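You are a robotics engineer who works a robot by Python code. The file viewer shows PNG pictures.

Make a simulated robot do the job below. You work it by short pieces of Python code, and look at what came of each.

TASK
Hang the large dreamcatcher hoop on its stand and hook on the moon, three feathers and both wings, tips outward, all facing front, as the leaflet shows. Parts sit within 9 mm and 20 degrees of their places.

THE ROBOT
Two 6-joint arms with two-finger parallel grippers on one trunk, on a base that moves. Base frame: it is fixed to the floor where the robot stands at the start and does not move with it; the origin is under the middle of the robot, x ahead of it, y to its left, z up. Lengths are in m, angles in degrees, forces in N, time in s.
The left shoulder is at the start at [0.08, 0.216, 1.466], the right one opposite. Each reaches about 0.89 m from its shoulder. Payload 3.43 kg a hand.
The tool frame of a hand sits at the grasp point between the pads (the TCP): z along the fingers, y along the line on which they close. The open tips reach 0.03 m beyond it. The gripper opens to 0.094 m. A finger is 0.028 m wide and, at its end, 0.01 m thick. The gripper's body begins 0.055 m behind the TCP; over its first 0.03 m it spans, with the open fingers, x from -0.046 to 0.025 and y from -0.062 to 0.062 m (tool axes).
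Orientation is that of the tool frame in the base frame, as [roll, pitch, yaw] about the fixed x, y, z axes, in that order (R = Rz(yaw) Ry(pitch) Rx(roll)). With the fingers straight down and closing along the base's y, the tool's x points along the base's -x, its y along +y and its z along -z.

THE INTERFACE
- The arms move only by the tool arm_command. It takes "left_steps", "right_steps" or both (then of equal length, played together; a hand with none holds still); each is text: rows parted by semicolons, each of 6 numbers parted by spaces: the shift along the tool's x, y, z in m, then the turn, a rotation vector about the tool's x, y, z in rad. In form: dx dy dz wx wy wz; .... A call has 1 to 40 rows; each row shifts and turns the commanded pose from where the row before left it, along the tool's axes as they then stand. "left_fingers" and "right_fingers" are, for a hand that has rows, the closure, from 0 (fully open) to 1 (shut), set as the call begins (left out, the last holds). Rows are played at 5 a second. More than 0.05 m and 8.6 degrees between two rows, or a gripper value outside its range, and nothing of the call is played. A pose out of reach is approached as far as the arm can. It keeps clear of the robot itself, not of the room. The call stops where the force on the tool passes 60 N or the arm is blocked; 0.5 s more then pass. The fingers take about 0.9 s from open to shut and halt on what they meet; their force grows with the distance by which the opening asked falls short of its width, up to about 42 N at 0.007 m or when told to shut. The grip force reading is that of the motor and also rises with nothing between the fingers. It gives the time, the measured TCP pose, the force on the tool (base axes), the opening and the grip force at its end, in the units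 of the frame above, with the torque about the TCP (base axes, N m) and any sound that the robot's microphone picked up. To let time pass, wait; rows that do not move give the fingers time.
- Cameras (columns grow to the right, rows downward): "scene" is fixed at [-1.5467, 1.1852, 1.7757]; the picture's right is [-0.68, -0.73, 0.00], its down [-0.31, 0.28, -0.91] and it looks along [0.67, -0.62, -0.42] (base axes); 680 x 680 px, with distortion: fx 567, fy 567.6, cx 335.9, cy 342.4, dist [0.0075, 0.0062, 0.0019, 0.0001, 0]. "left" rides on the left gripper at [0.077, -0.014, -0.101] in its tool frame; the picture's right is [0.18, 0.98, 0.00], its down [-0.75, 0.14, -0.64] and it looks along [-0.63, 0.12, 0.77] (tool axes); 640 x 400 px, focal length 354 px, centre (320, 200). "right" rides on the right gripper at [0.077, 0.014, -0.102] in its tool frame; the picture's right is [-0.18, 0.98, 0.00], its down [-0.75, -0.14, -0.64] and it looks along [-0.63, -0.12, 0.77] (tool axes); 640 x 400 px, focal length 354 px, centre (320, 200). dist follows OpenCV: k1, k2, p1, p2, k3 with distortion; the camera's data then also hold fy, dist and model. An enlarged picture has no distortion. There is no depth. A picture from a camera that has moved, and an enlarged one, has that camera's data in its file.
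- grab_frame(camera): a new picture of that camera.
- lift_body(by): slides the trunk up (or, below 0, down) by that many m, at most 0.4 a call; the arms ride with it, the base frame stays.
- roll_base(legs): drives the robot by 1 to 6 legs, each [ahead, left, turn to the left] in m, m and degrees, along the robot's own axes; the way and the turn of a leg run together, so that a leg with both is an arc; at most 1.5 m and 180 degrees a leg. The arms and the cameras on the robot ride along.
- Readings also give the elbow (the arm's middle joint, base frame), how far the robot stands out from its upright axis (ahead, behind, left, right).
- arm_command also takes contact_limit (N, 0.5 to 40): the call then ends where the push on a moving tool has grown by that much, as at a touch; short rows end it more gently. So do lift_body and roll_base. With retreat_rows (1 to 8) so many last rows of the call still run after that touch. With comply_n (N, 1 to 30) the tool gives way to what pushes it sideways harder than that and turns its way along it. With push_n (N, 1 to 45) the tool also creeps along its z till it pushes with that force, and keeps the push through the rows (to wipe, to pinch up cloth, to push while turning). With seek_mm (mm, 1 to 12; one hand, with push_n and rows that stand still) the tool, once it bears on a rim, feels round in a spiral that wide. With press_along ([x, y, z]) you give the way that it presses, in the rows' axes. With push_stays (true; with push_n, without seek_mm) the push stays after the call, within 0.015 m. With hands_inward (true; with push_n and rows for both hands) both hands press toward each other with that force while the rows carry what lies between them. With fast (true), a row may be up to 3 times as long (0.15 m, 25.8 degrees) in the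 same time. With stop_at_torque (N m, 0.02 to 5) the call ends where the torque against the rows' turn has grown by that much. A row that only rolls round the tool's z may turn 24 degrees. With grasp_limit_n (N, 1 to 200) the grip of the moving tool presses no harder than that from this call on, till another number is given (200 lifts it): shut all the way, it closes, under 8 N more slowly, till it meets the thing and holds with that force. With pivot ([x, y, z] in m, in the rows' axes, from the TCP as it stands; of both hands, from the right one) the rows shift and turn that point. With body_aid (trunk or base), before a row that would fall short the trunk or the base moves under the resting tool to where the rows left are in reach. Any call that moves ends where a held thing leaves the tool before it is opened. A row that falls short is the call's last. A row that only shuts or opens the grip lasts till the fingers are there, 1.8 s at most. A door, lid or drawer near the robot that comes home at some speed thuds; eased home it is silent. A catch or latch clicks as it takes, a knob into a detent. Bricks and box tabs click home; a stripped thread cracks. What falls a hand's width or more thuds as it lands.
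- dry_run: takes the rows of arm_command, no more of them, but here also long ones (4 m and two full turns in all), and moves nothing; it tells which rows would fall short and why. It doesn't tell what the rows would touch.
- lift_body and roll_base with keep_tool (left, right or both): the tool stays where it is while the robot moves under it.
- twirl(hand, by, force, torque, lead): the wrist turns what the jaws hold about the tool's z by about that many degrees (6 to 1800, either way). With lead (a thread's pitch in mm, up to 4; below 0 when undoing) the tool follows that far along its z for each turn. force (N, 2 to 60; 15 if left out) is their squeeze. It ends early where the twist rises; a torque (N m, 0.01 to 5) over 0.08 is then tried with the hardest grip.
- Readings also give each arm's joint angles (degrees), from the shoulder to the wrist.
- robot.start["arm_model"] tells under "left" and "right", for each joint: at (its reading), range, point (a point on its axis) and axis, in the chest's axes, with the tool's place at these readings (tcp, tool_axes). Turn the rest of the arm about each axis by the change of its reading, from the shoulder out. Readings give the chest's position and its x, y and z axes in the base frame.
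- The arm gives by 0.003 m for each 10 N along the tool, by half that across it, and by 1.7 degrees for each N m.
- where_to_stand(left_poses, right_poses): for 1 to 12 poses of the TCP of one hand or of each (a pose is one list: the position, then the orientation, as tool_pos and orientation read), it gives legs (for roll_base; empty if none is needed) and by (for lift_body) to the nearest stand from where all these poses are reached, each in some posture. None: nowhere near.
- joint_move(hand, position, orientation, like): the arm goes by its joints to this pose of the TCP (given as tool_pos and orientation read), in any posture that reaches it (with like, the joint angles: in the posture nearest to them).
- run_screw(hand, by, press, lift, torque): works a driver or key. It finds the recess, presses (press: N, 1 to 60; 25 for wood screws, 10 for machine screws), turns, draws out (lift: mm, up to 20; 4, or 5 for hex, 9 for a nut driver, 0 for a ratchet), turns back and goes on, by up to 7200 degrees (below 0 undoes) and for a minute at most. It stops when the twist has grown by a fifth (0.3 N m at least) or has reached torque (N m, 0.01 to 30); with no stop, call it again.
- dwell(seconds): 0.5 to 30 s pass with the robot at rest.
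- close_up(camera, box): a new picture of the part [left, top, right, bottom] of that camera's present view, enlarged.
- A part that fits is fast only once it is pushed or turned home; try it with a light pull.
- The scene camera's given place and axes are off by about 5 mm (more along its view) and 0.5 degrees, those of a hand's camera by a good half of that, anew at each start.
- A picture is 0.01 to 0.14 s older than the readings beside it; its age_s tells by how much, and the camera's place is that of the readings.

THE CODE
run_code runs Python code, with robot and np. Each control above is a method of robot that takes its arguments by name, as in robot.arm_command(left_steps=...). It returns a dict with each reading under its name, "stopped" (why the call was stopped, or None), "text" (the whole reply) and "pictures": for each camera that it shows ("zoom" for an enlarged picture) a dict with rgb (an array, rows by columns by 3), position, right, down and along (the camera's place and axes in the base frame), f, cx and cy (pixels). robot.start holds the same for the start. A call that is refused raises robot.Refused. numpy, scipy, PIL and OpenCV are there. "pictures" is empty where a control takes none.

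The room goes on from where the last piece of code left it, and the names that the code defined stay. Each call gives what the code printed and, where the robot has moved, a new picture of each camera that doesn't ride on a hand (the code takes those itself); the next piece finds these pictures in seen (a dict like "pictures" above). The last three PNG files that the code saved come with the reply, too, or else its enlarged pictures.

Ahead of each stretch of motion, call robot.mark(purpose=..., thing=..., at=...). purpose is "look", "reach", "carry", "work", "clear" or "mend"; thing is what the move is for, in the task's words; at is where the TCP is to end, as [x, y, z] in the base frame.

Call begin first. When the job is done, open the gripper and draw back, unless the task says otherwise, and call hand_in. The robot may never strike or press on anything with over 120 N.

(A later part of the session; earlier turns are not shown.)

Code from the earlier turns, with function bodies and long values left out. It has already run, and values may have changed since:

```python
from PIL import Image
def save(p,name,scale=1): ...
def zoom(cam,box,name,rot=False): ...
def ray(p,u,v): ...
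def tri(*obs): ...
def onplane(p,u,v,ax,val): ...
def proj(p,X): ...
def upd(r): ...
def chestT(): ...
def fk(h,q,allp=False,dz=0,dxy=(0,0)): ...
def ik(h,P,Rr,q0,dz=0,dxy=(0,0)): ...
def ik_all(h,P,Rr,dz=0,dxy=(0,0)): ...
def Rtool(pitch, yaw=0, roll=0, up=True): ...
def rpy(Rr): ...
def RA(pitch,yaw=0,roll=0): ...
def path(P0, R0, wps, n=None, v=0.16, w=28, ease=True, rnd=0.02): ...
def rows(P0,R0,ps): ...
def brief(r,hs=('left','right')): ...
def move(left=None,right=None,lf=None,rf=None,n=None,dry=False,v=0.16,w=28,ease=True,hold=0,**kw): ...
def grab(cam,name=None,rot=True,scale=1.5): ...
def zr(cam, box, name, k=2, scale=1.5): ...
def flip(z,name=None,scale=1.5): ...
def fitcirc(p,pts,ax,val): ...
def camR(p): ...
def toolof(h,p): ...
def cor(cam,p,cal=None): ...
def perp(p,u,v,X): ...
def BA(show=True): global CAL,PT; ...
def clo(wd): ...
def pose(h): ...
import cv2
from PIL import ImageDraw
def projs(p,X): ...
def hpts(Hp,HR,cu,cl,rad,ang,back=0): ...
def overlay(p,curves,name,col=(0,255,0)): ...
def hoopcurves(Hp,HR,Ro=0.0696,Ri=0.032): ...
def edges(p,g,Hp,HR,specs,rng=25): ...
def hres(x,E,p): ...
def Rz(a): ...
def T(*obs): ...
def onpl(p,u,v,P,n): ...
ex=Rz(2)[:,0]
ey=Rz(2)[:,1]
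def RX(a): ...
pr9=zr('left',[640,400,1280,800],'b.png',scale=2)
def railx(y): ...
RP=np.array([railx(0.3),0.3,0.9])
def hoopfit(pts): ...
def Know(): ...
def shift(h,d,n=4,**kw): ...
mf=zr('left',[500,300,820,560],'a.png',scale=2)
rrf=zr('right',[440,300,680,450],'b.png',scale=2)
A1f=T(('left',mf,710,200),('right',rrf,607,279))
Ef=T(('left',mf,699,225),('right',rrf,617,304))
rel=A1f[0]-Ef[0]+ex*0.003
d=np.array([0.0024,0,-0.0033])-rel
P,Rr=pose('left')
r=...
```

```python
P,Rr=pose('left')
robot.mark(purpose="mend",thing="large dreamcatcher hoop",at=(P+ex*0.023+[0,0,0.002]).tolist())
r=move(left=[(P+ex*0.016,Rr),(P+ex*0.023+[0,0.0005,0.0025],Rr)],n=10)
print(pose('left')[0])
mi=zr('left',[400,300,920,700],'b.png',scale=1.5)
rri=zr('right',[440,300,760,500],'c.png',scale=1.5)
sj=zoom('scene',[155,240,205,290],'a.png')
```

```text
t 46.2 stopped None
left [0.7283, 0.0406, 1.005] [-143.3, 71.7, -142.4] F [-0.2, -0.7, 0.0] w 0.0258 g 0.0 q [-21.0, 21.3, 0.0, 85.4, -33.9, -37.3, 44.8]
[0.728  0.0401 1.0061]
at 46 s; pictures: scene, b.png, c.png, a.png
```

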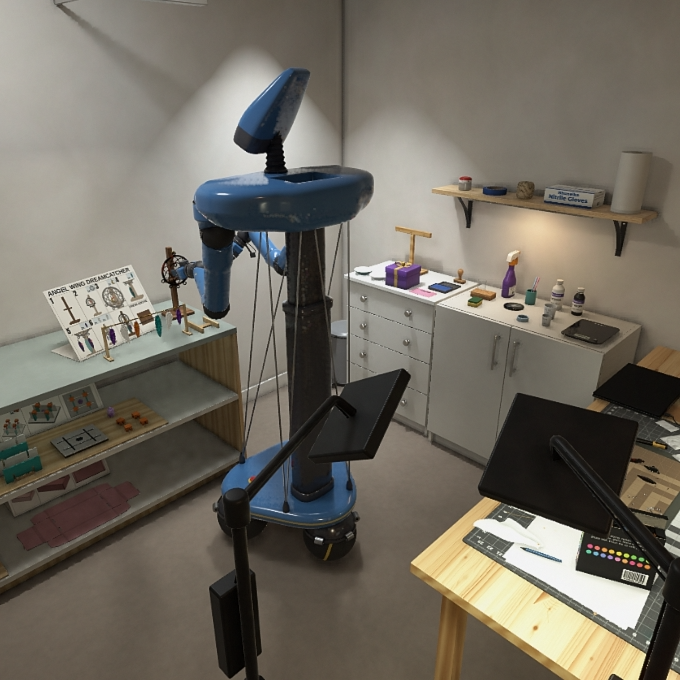

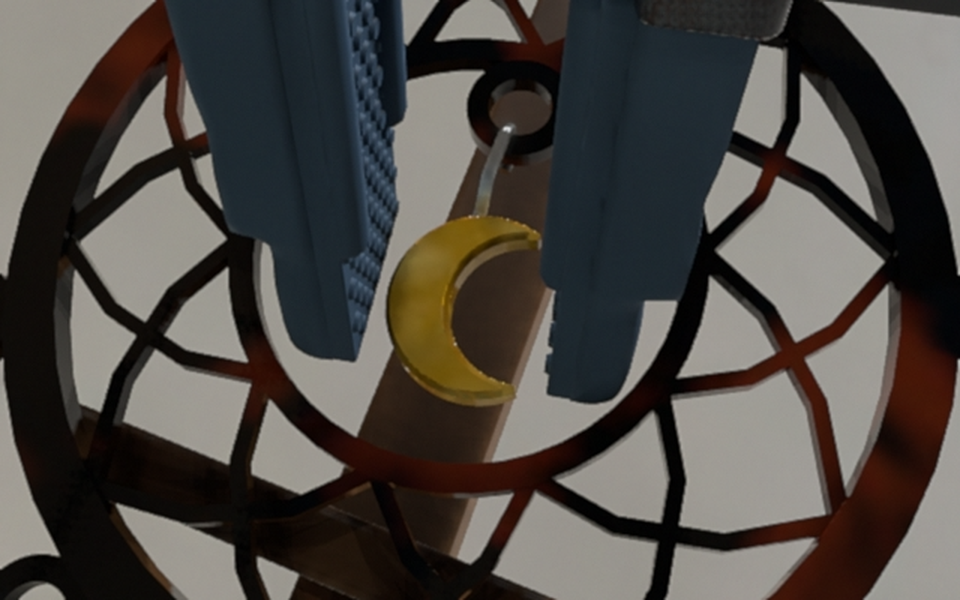

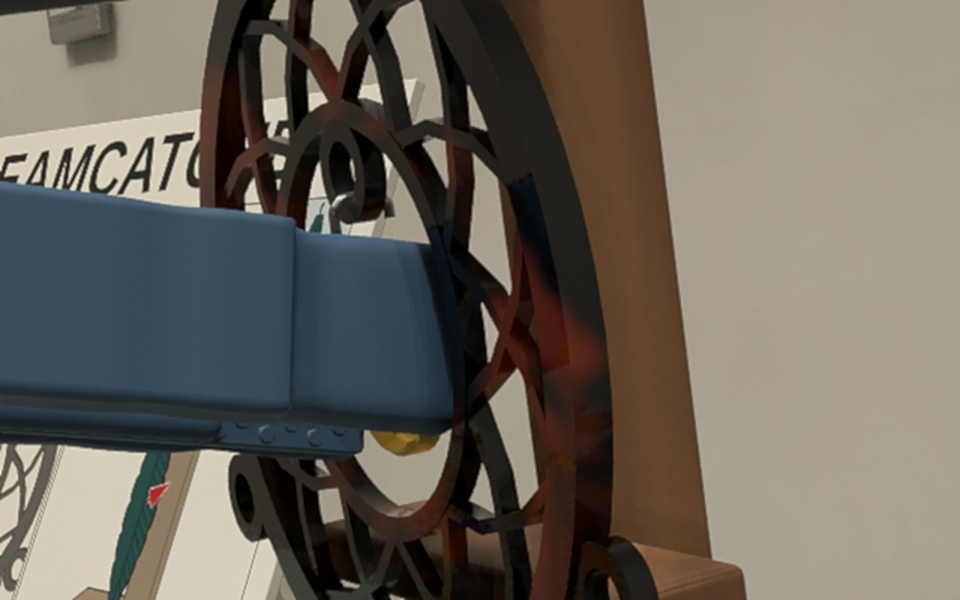

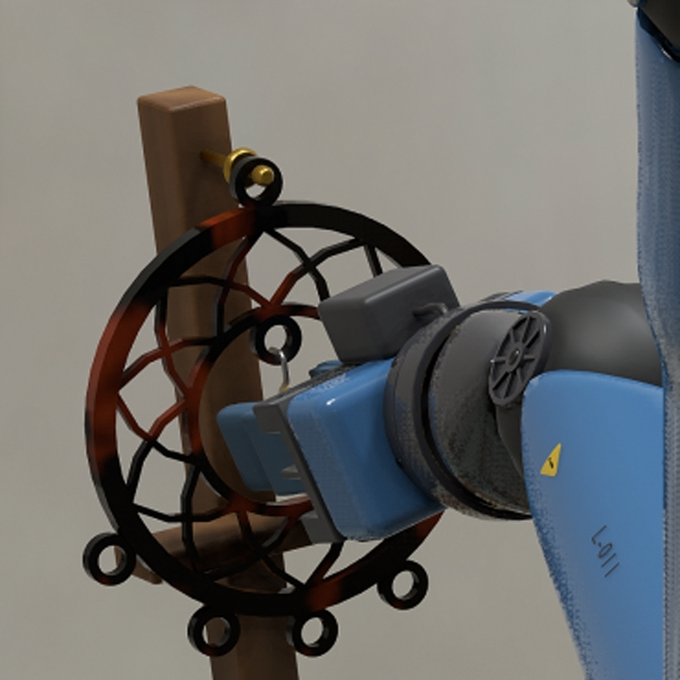

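```python
P,Rr=pose('left')
robot.mark(purpose="clear",thing="moon",at=(P-ex*0.025+[0,0,0.013]).tolist())
r=move(left=[(P-ex*0.003+[0,0.0003,0.003],Rr),(P-ex*0.025+[0,0.0003,0.013],Rr)],n=7,contact_limit=2)
mi=zr('left',[300,300,1100,800],'b.png',scale=1.5)
rri=zr('right',[440,300,760,500],'c.png',scale=1.5)
def rectify(cam,p,y0,y1,z0,z1,name,P0,s=6000):
    q=cor(cam,p);ys_=np.arange(y1,y0,-1/s);zs=np.arange(z1,z0,-1/s);Y,Z=np.meshgrid(ys_,zs)
    X=P0[0]-(Y-P0[1])*np.tan(np.radians(2.2));uv=projs(q,np.c_[X.ravel(),Y.ravel(),Z.ravel()]).astype(np.float32)-0.5
    im=Image.fromarray(cv2.remap(np.asarray(p['rgb']).astype(np.uint8),uv[:,0].reshape(Y.shape),uv[:,1].reshape(Y.shape),cv2.INTER_CUBIC));d=ImageDraw.Draw(im)
    for y in np.arange(np.ceil(y0*100),y1*100)/100:
        u=(y1-y)*s;d.line([u,0,u,im.height],fill=(255,60,60),width=1);d.text((u+2,2),'%.2f'%y,fill=(255,0,0))
    for z in np.arange(np.ceil(z0*100),z1*100)/100:
        v=(z1-z)*s;d.line([0,v,im.width,v],fill=(255,60,60),width=1);d.text((2,v+2),'%.2f'%z,fill=(255,0,0))
    im.save(name)
rectify('left',pr9,0.135,0.28,0.825,0.925,'a.png',RP-0.002*ex,s=8000)
```

```text
t 47.9 stopped None
left [0.7028, 0.0412, 1.0186] [-143.1, 71.5, -142.1] F [-0.1, -0.9, -0.2] w 0.0258 g 0.0 q [-22.1, 18.1, 0.0, 92.6, -32.6, -41.2, 42.7]
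at 48 s; pictures: scene, b.png, c.png, a.png
```

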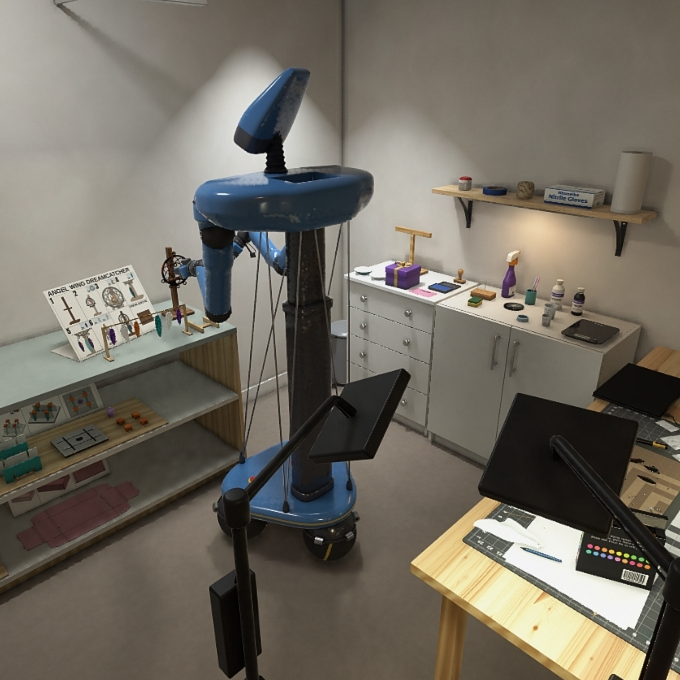

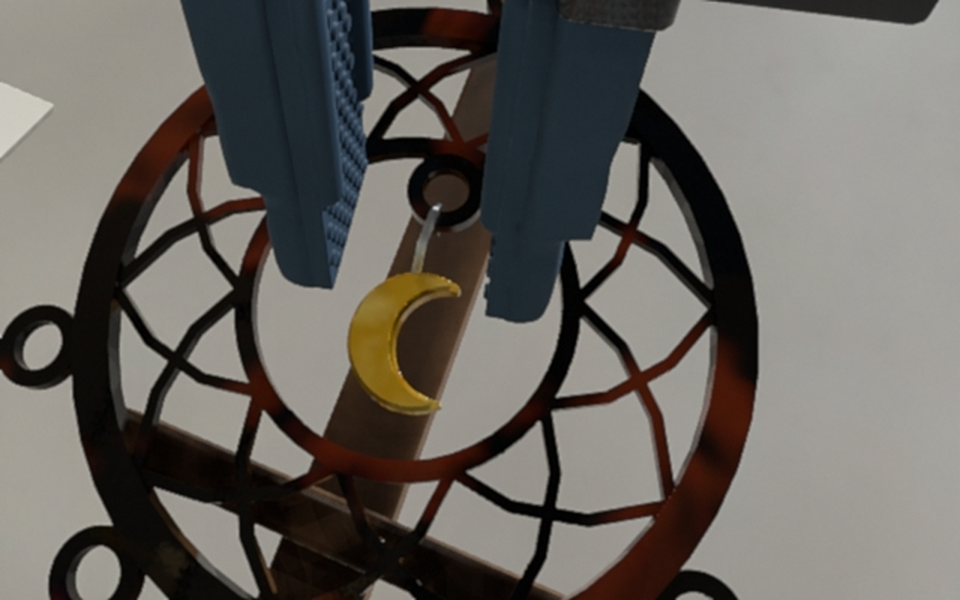

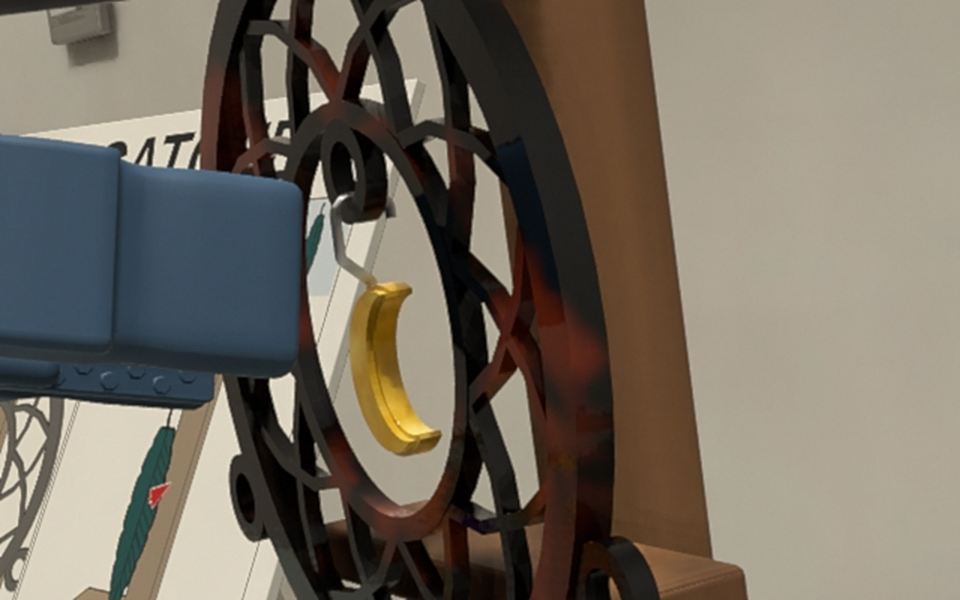

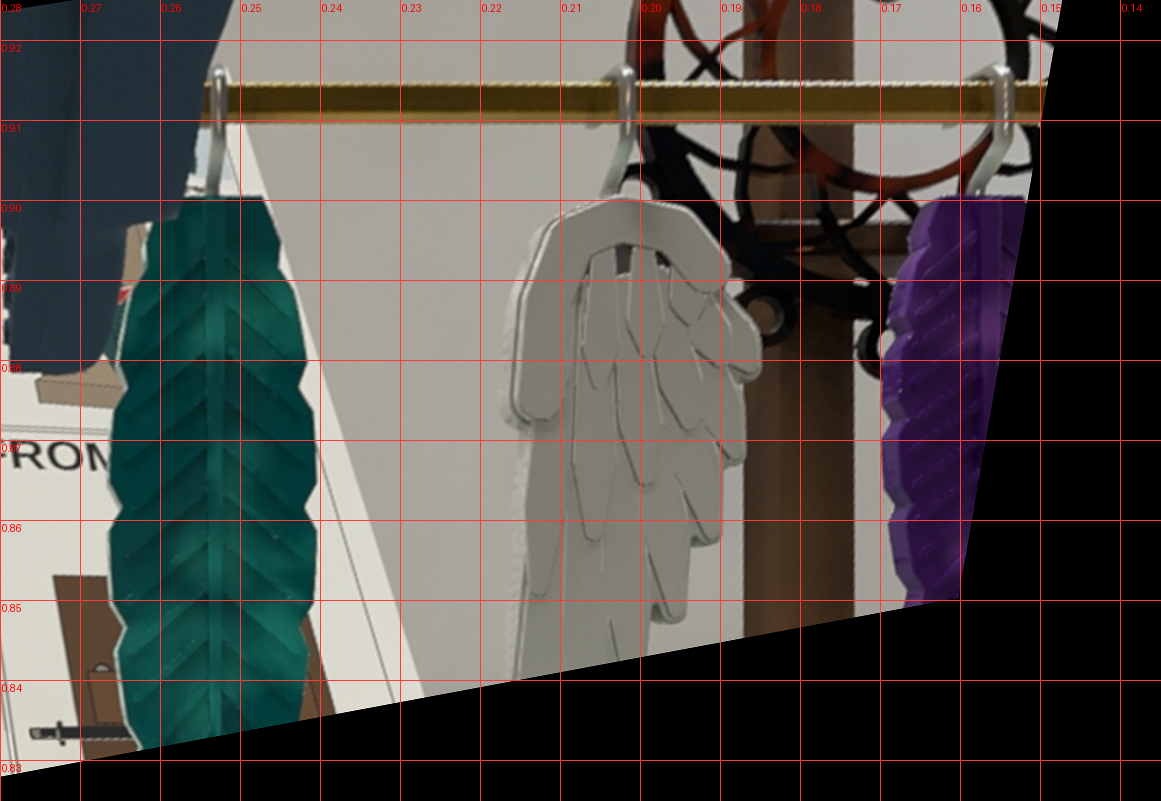

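```python
Rf=RA(25,2.2);DZ=0.0195
def gpose(y,z,Rr=None,dz=None):
    Rr=Rf if Rr is None else Rr
    return np.array([railx(y)+0.0003,y,z])-Rr[:,2]*(DZ if dz is None else dz)
Gt=gpose(0.2522,0.875);pre=Gt-Rf[:,2]*0.032;print(Gt,pre)
wp=[([0.63,0.075,1.015],Rz(2)@RX(-6)@RA(18,0)),([0.52,0.18,0.985],RA(22,2)),([0.487,0.243,0.925],Rf),(pre,Rf)]
robot.mark(purpose="reach",thing="teal feather",at=pre.tolist())
r=move(left=wp,n=19,lf=clo(0.039))
t0=zr('left',[400,280,1232,800],'b.png',scale=2)
rectify('left',t0,0.18,0.28,0.825,0.925,'a.png',RP-0.002*ex,s=8000)
rt0=zr('right',[20,510,300,685],'c.png',scale=2)
print(pose('left')[0])
```

```text
[0.5348 0.2515 0.8832] [0.5058 0.2504 0.8968]
t 52.1 stopped None
left [0.5057, 0.2511, 0.8959] [-179.3, 65.2, -177.2] F [0.1, 0.8, 0.5] w 0.039 g 0.1 q [6.6, -18.1, 0.0, 116.7, 7.3, -33.7, -7.7]
[0.5061 0.2515 0.8956]
at 52 s; pictures: scene, b.png, a.png, c.png
```

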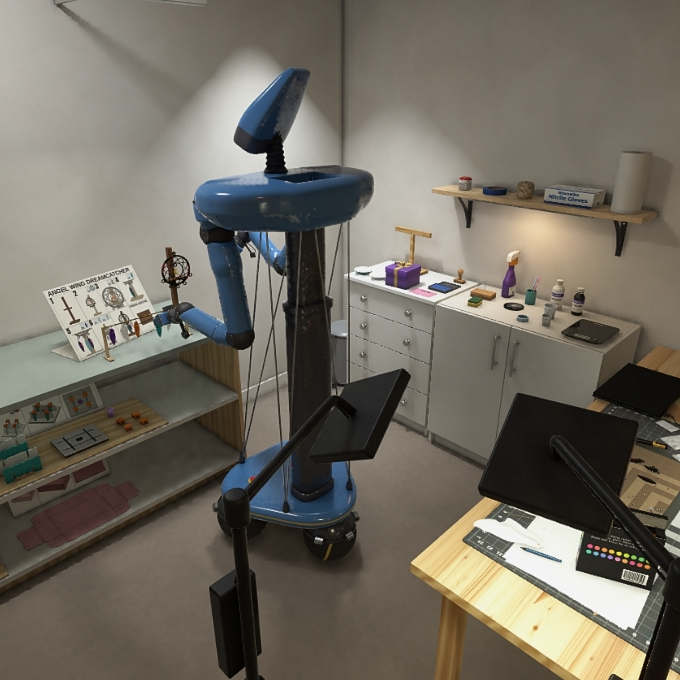

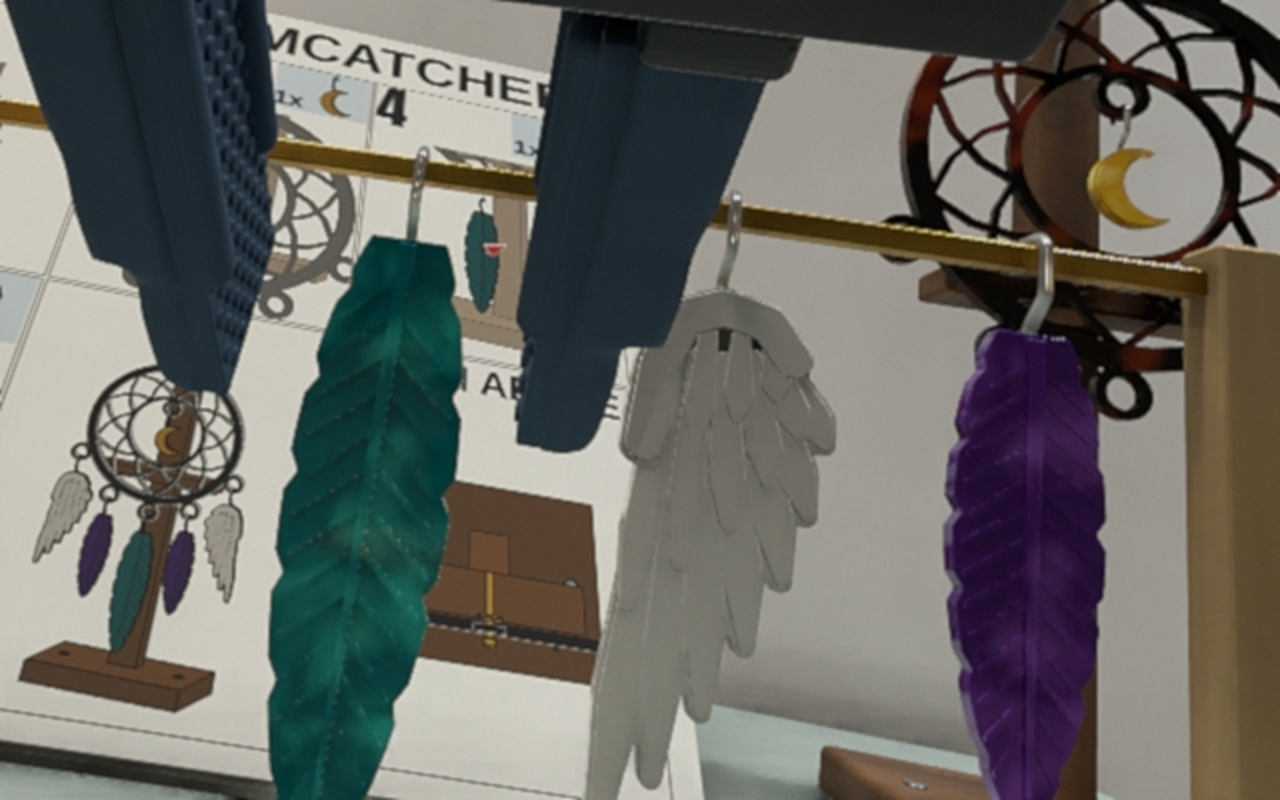

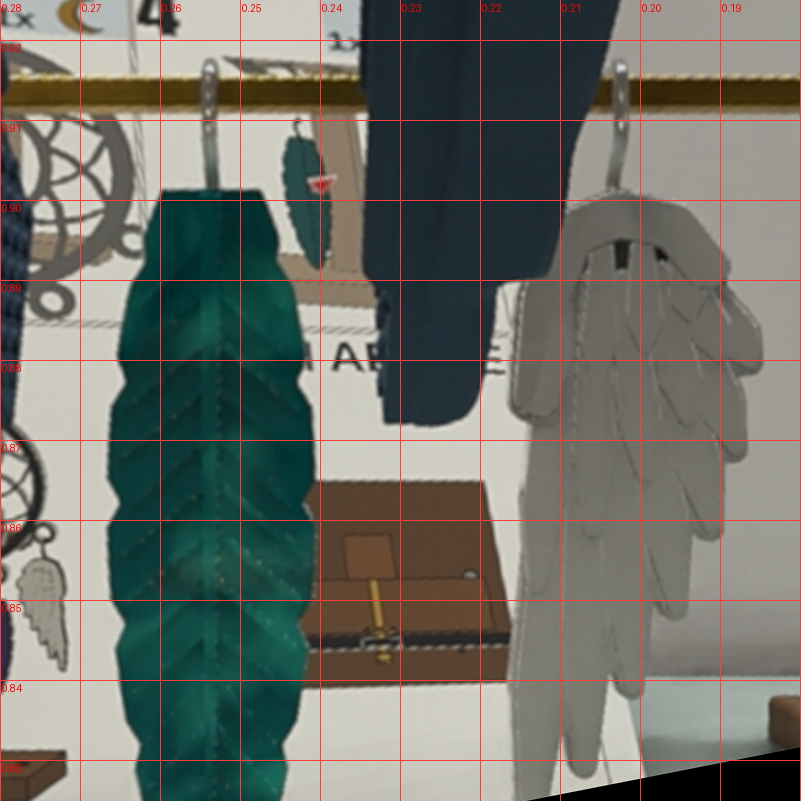

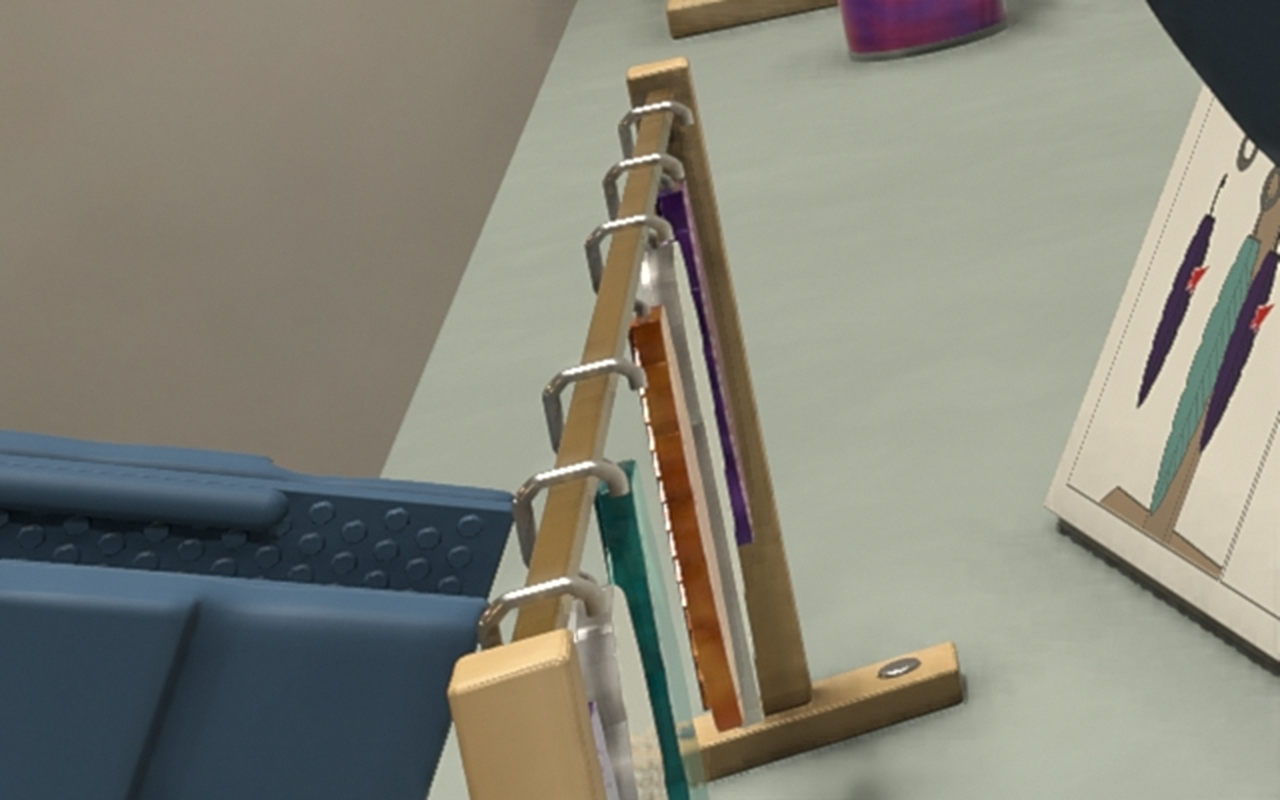

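```python
Gt=gpose(0.2535,0.8757)
robot.mark(purpose="reach",thing="teal feather",at=Gt.tolist())
P,Rr=pose('left')
r=move(left=[(Gt,Rr)],n=6,v=0.05)
print(pose('left')[0]-Gt)
def close(h='left',lim=7):
    r=upd(robot.arm_command(**{h+'_steps':'0 0 0 0 0 0',h+'_fingers':1.0},grasp_limit_n=lim));brief(r,(h,));return r
if np.abs(pose('left')[0]-Gt).max()<0.003: r=close()
t1=zr('left',[440,240,920,660],'a.png',scale=2)
rt1=zr('right',[20,510,300,685],'b.png',scale=2)
```

```text
t 53.8 stopped None
left [0.5353, 0.2523, 0.8807] [-179.3, 65.0, -177.0] F [0.4, 0.6, -0.3] w 0.039 g 0.1 q [6.1, -13.5, 0.0, 110.7, 6.6, -32.4, -6.9]
[ 0.0017 -0.0026 -0.0013]
t 55.7 stopped None
left [0.5343, 0.2518, 0.8817] [-179.4, 65.0, -177.6] F [0.0, 0.9, 1.4] w 0.0257 g 8.7 q [6.4, -13.5, 0.0, 110.8, 7.8, -32.6, -8.3]
at 56 s; pictures: scene, a.png, b.png
```

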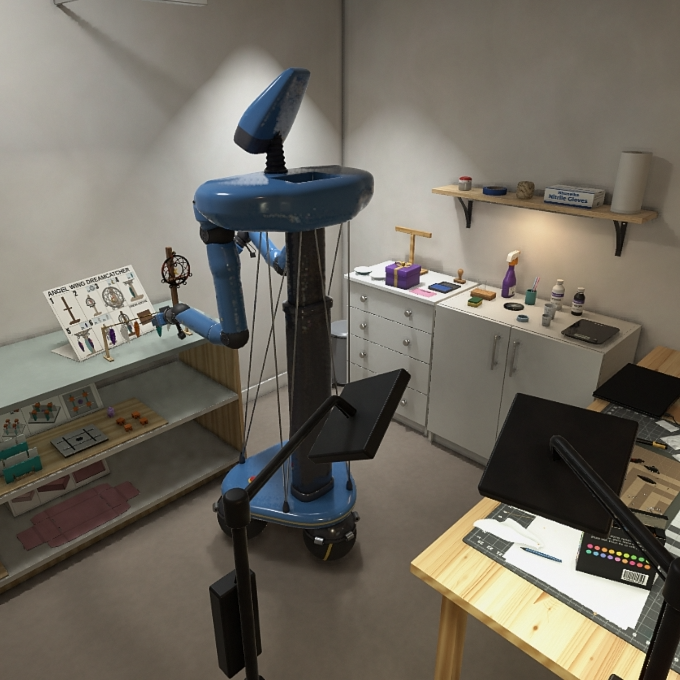

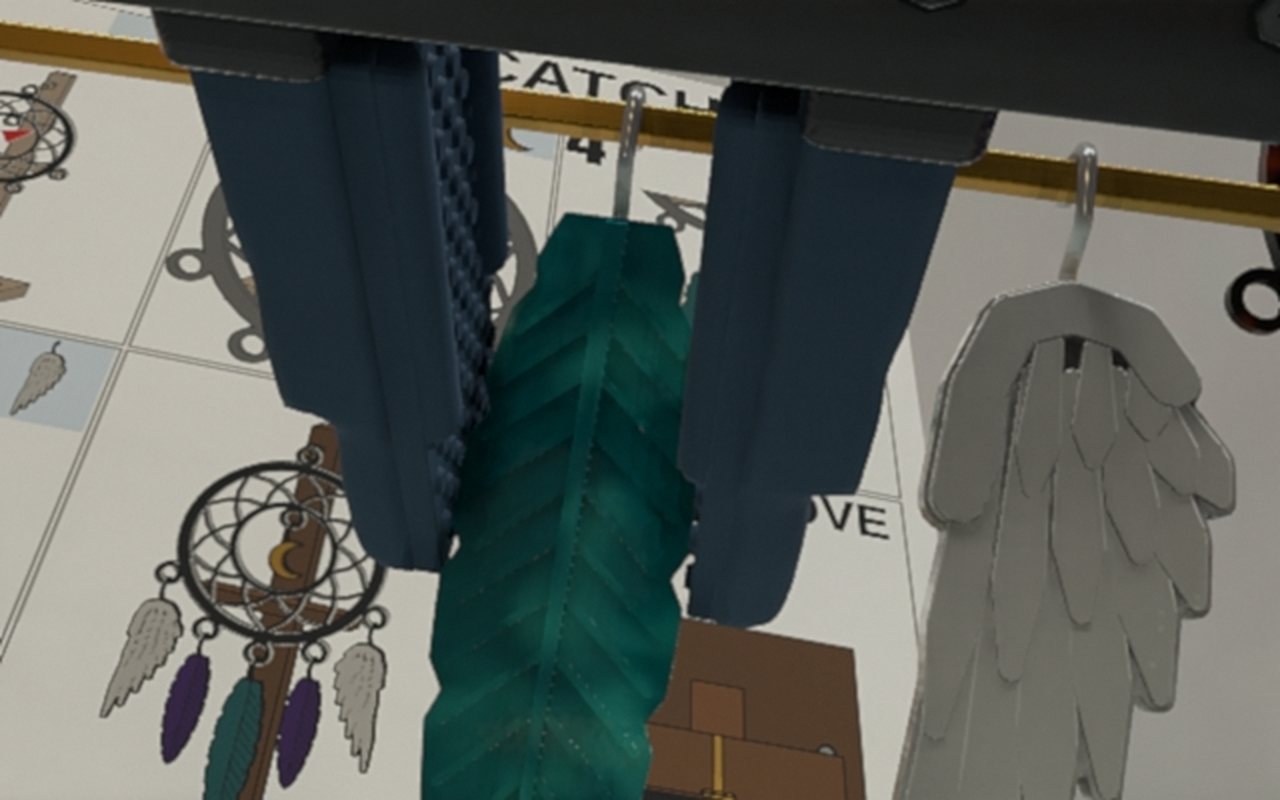

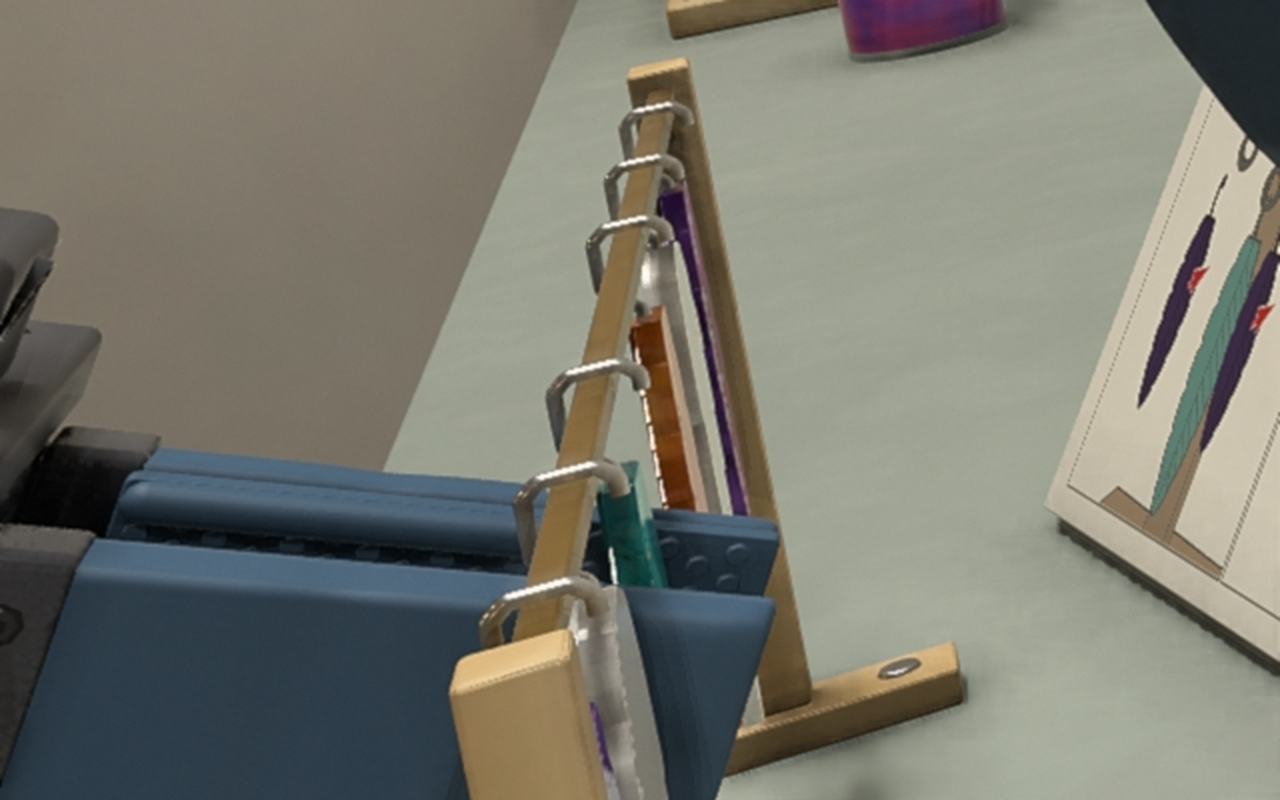

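```python
def steps(h,ds,**kw):
    P,Rr=pose(h);s='; '.join(' '.join('%.5f'%x for x in np.r_[Rr.T@np.array(d,float),0,0,0]) for d in ds)
    r=upd(robot.arm_command(**{h+'_steps':s},**kw));brief(r,(h,));return r
UP=np.array([0,0,1.])
def unhook(thing):
    P,Rr=pose('left')
    robot.mark(purpose="carry",thing=thing,at=(P-ex*0.02+UP*0.008).tolist())
    r=steps('left',[UP*0.0022,UP*0.002-ex*0.0002,UP*0.0007-ex*0.0005,-ex*0.002+UP*0.0003,-ex*0.004+UP*0.0004,-ex*0.005+UP*0.0008,-ex*0.005+UP*0.001,-ex*0.003+UP*0.0006],contact_limit=2)
    print(pose('left')[0]-P);return r
r=unhook("teal feather")
t2=zr('left',[440,240,920,660],'a.png',scale=2)
rt2=zr('right',[20,510,300,685],'b.png',scale=2)
```

```text
t 57.7 stopped None
left [0.5142, 0.2498, 0.8901] [-179.4, 65.0, -177.6] F [0.1, -0.1, -0.5] w 0.0257 g 8.5 q [6.8, -16.7, 0.0, 114.9, 8.2, -33.6, -8.6]
[-0.0203 -0.002   0.0072]
at 58 s; pictures: scene, a.png, b.png
```

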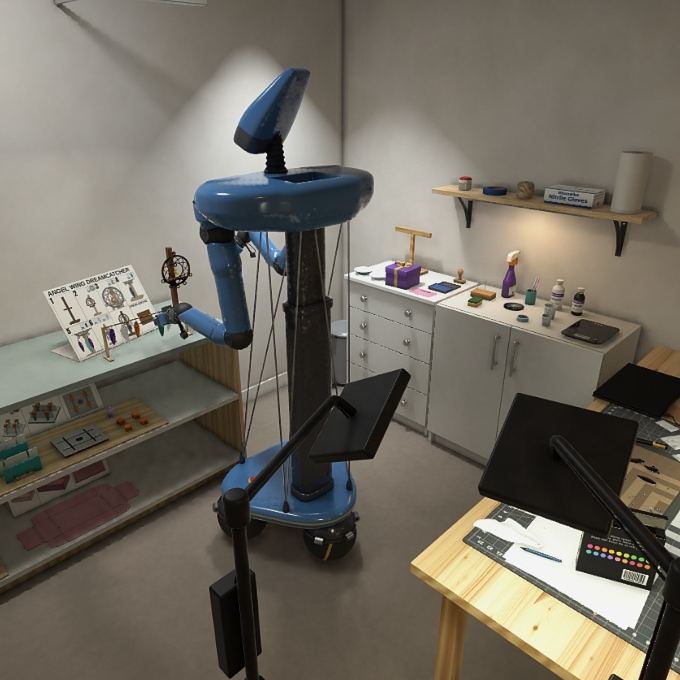

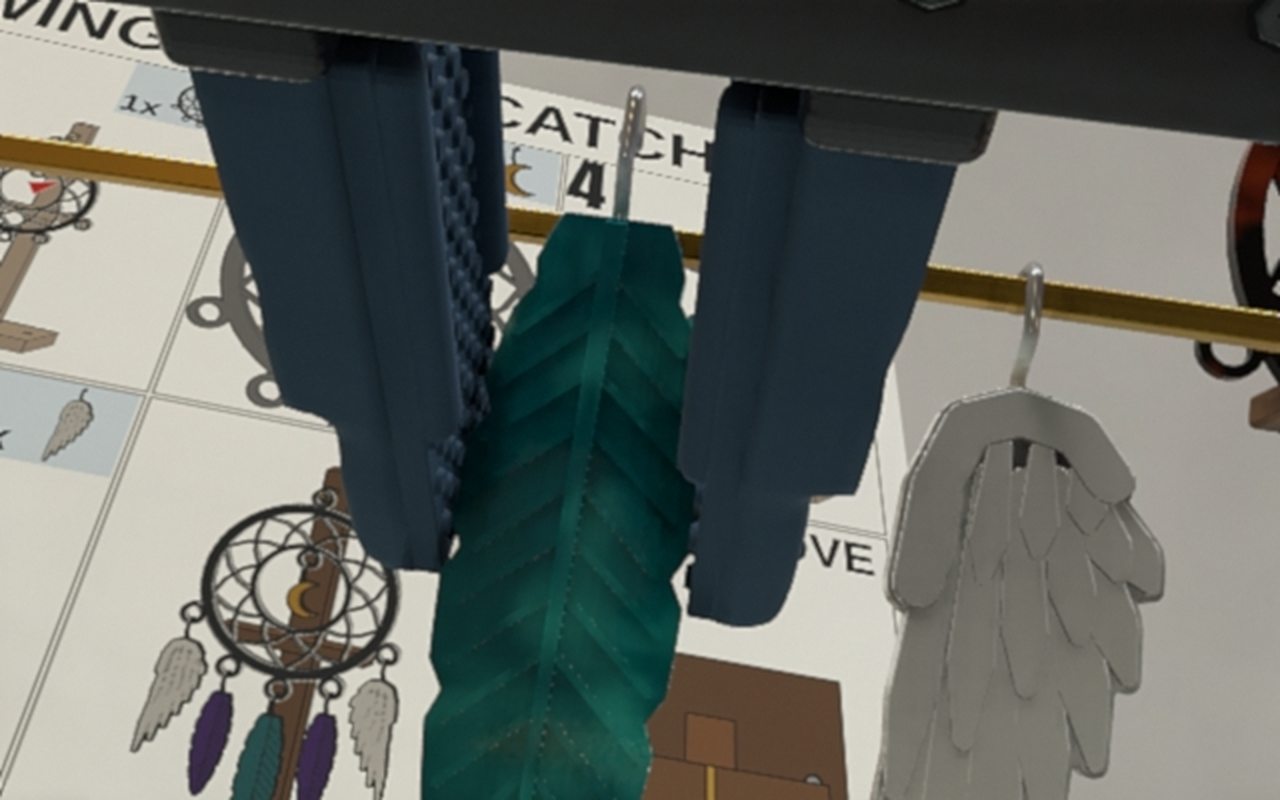

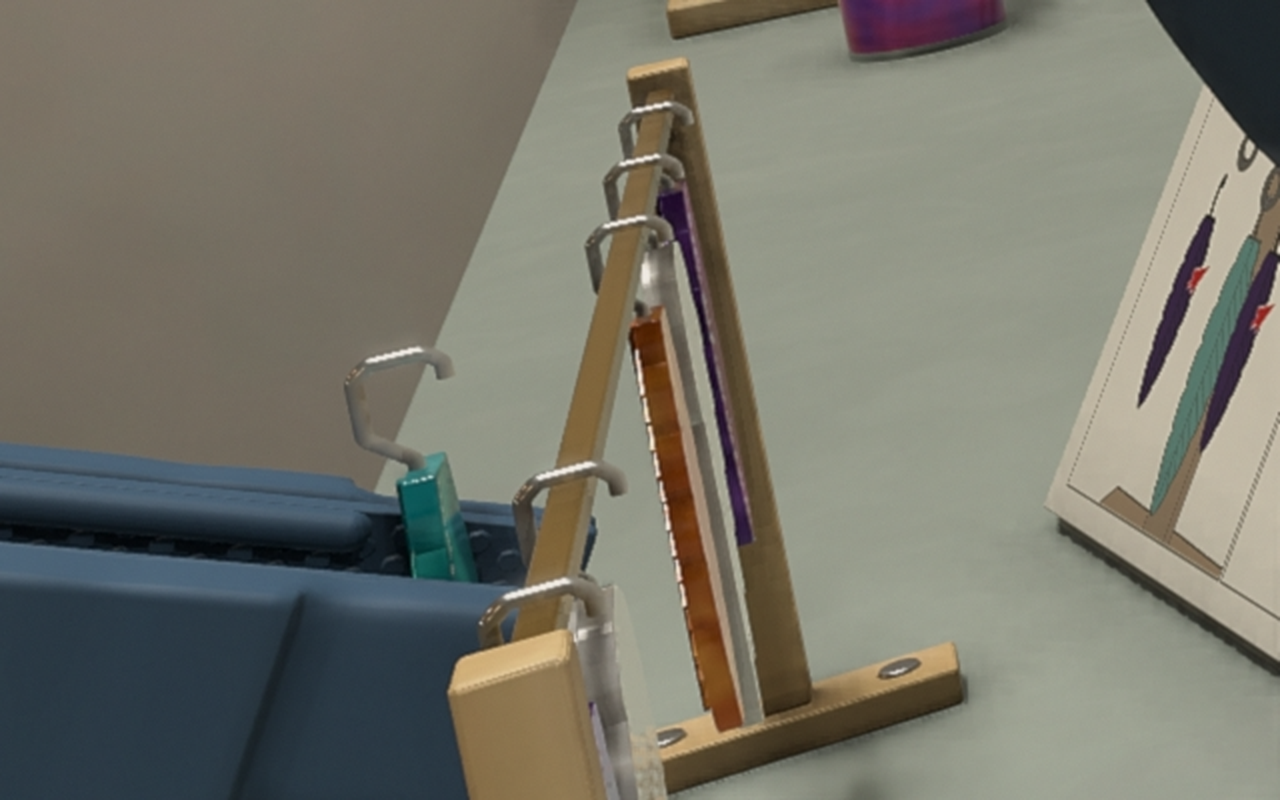

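```python
def box(x,y,z,st=0.007):
    g=np.meshgrid(*[np.linspace(a,b,max(2,int((b-a)/st)+1)) for a,b in(x,y,z)]);return np.c_[g[0].ravel(),g[1].ravel(),g[2].ravel()]
def handpts(w):
    f=[box((-.014,.014),(w/2,w/2+.011),(0.012,.03)),box((-.014,.014),(w/2,w/2+.016),(-.055,.012))]
    f=np.vstack(f);f=np.vstack([f,f*[1,-1,1]])
    body=box((-.046,.025),(-.062,.062),(-.085,-.055),.01)
    wrist=box((-.045,.045),(-.05,.05),(-.25,-.085),.015)
    cam=box((.055,.105),(-.04,.01),(-.135,-.085),.01);strut=box((.03,.08),(-.022,0),(-.15,-.11),.01)
    return dict(fing=f,body=body,wrist=wrist,cam=np.vstack([cam,strut]))
OBST={'postR':((.551,.563),(.118,.130),(.78,.919)),'postL':((.537,.549),(.472,.484),(.78,.92)),'rail':((.538,.562),(.124,.478),(.80,.918)),
'rest':((.51,.635),(-.015,.085),(.78,.805)),'shelf':((.45,1.0),(-.07,1.5),(.7,.782)),'base':((.73,.835),(-.018,.108),(.78,.799)),'hoop':((.749,.80),(-.034,.122),(.918,1.1)),'rhand':((.60,.76),(-.3,-.125),(.96,1.2))}
def clear(wp,w,part=None,n=40):
    H=handpts(w)
    if part is not None:H['part']=part
    res={}
    for P,Rr in path(*pose('left'),wp,n):
        for hn,pts in H.items():
            X=pts@Rr.T+P
            for on,bx in OBST.items():
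                bx=np.array(bx);d=np.linalg.norm(np.maximum(0,np.maximum(bx[:,0]-X,X-bx[:,1])),axis=1).min()
                if d<res.get((hn,on),(0.016,))[0]: res[(hn,on)]=(round(d,4),np.round(P,3).tolist())
    for k,v in res.items(): print(k,v)
def hookt(pl,ul,pr,ur):
    A=T(('left',pl,*ul),('right',pr,*ur));P,Rr=toolof('left',pl);print('hook corner',A)
    return Rr.T@(A[0]+ex*0.003-P)
K_t=hookt(t2,(637,96),rt2,(367,364));print(K_t)
Pc,Rc=pose('left')
def partpts(L,hw):
    X=box((-.005,.005),(-hw,hw),(-L,0));return (X@Rc)+K_t
HOLE={k:PT['h'+k]+[-0.0005,-0.0012,0] for k in('L','L2','C','R2','R')}
Rt=Rc.copy()
Ppre=HOLE['C']+UP*0.0013-ex*0.016-Rt@K_t;print(Ppre)
wp=[([0.492,0.235,0.905],Rc),([0.485,0.12,0.93],Rt),([0.535,0.05,0.935],Rt),([0.65,0.040,0.915],Rt),(Ppre,Rt)]
clear(wp,0.026,partpts(0.116,0.013))
move(left=wp,dry=True)
```

```text
hook corner (array([0.53  , 0.2514, 0.9249]), [0.0009, 0.0009])
[-0.0384  0.0009  0.0021]
[0.7174 0.0402 0.8946]
('fing', 'rail') (np.float64(0.0), [0.514, 0.25, 0.891])
('part', 'rail') (np.float64(0.0008), [0.514, 0.25, 0.891])
('part', 'base') (np.float64(0.0135), [0.717, 0.04, 0.895])
('part', 'hoop') (np.float64(0.0085), [0.717, 0.04, 0.895])
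18 every row is in reach
at 58 s; pictures: scene
```

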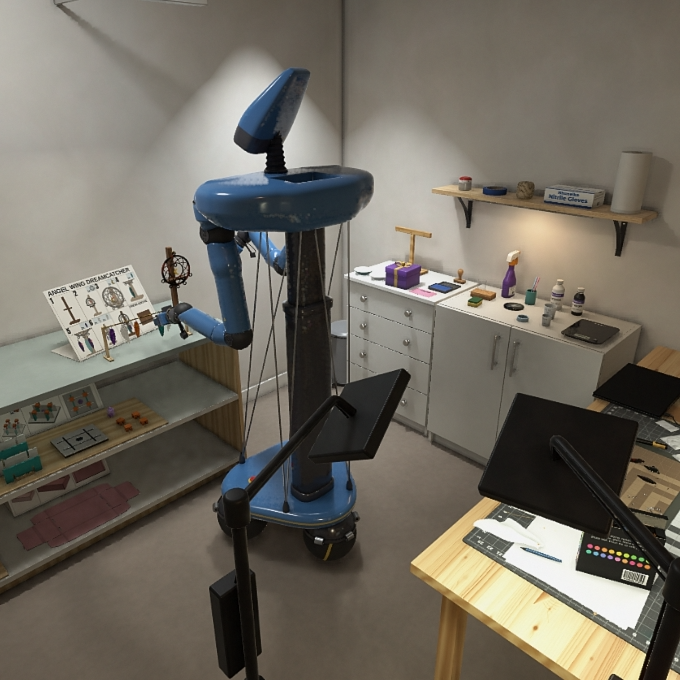

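```python
robot.mark(purpose="carry",thing="teal feather",at=Ppre.tolist())
r=move(left=wp,n=21)
t3=zr('left',[440,240,920,540],'a.png',scale=2)
rt3=zr('right',[470,490,710,640],'b.png',scale=2)
```

```text
t 62.3 stopped None
left [0.7189, 0.0411, 0.8933] [-179.4, 65.0, -177.6] F [0.6, 0.8, -0.1] w 0.0257 g 9.2 q [-21.6, 21.8, 0.0, 70.7, -38.2, -35.7, 43.2]
at 62 s; pictures: scene, a.png, b.png
```

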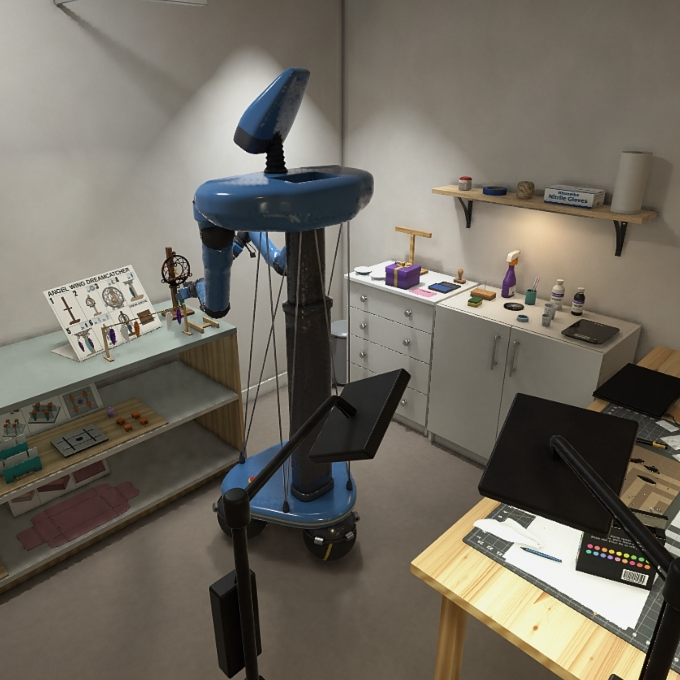

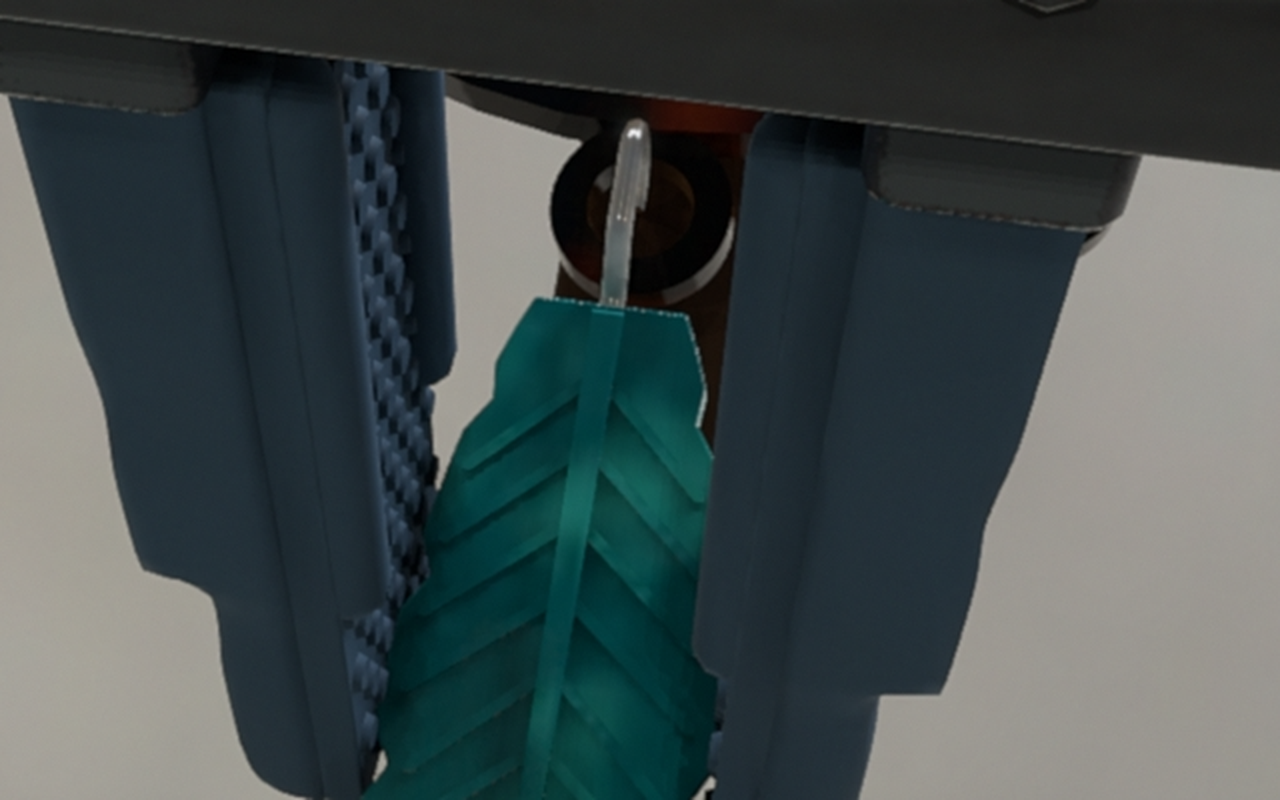

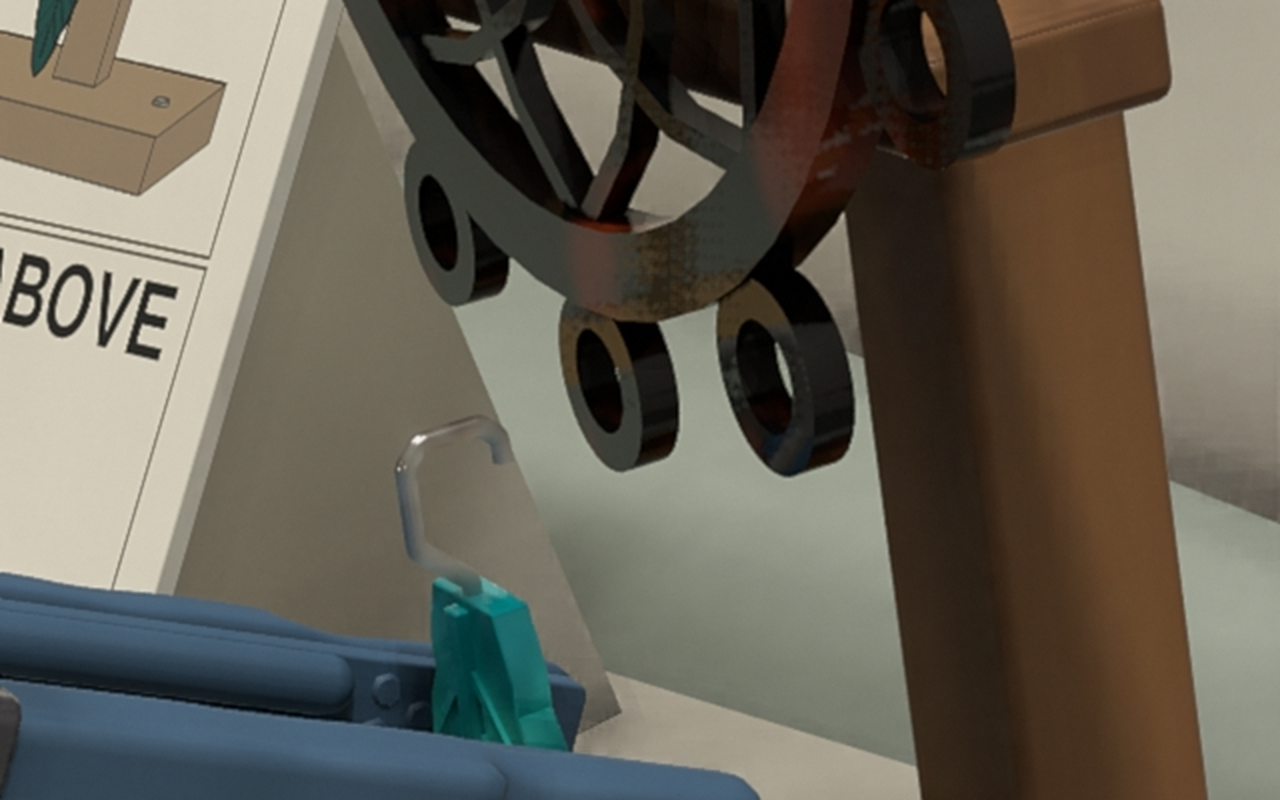

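```python
def relK(pl,pr,hl,hr,el,er):
    A=T(('left',pl,*hl),('right',pr,*hr));E=T(('left',pl,*el),('right',pr,*er));rel=A[0]+ex*0.003-E[0]
    print('hook',A,'eye',E,'K rel (along,left,up) mm',np.round(np.array([rel@ex,rel@ey,rel[2]])*1000,1));return rel
rel=relK(t3,rt3,(636,131),(419,444),(640,211),(599,382))
d=ex*0.0025+UP*0.0014-rel;print(d)
lat=d-ex*(d@ex)
if np.linalg.norm(lat)<0.003:
    P,Rr=pose('left')
    robot.mark(purpose="carry",thing="teal feather",at=(P+d).tolist())
    r=move(left=[(P+lat+ex*0.006,Rr),(P+d,Rr)],n=7,contact_limit=2)
t4=zr('left',[440,240,920,540],'a.png',scale=2)
rt4=zr('right',[470,490,710,640],'b.png',scale=2)
```

```text
hook (array([0.7335, 0.0426, 0.928 ]), [0.0001, 0.0001]) eye (array([0.752 , 0.0435, 0.9284]), [0.0002, 0.0002]) K rel (along,left,up) mm [-15.5  -0.2  -0.3]
[0.018  0.0008 0.0017]
t 64.1 stopped None
left [0.7376, 0.0434, 0.8962] [-179.4, 65.0, -177.6] F [1.1, -0.6, -0.2] w 0.0257 g 8.8 q [-20.8, 24.7, 0.0, 66.7, -38.3, -34.3, 43.4]
at 64 s; pictures: scene, a.png, b.png
```

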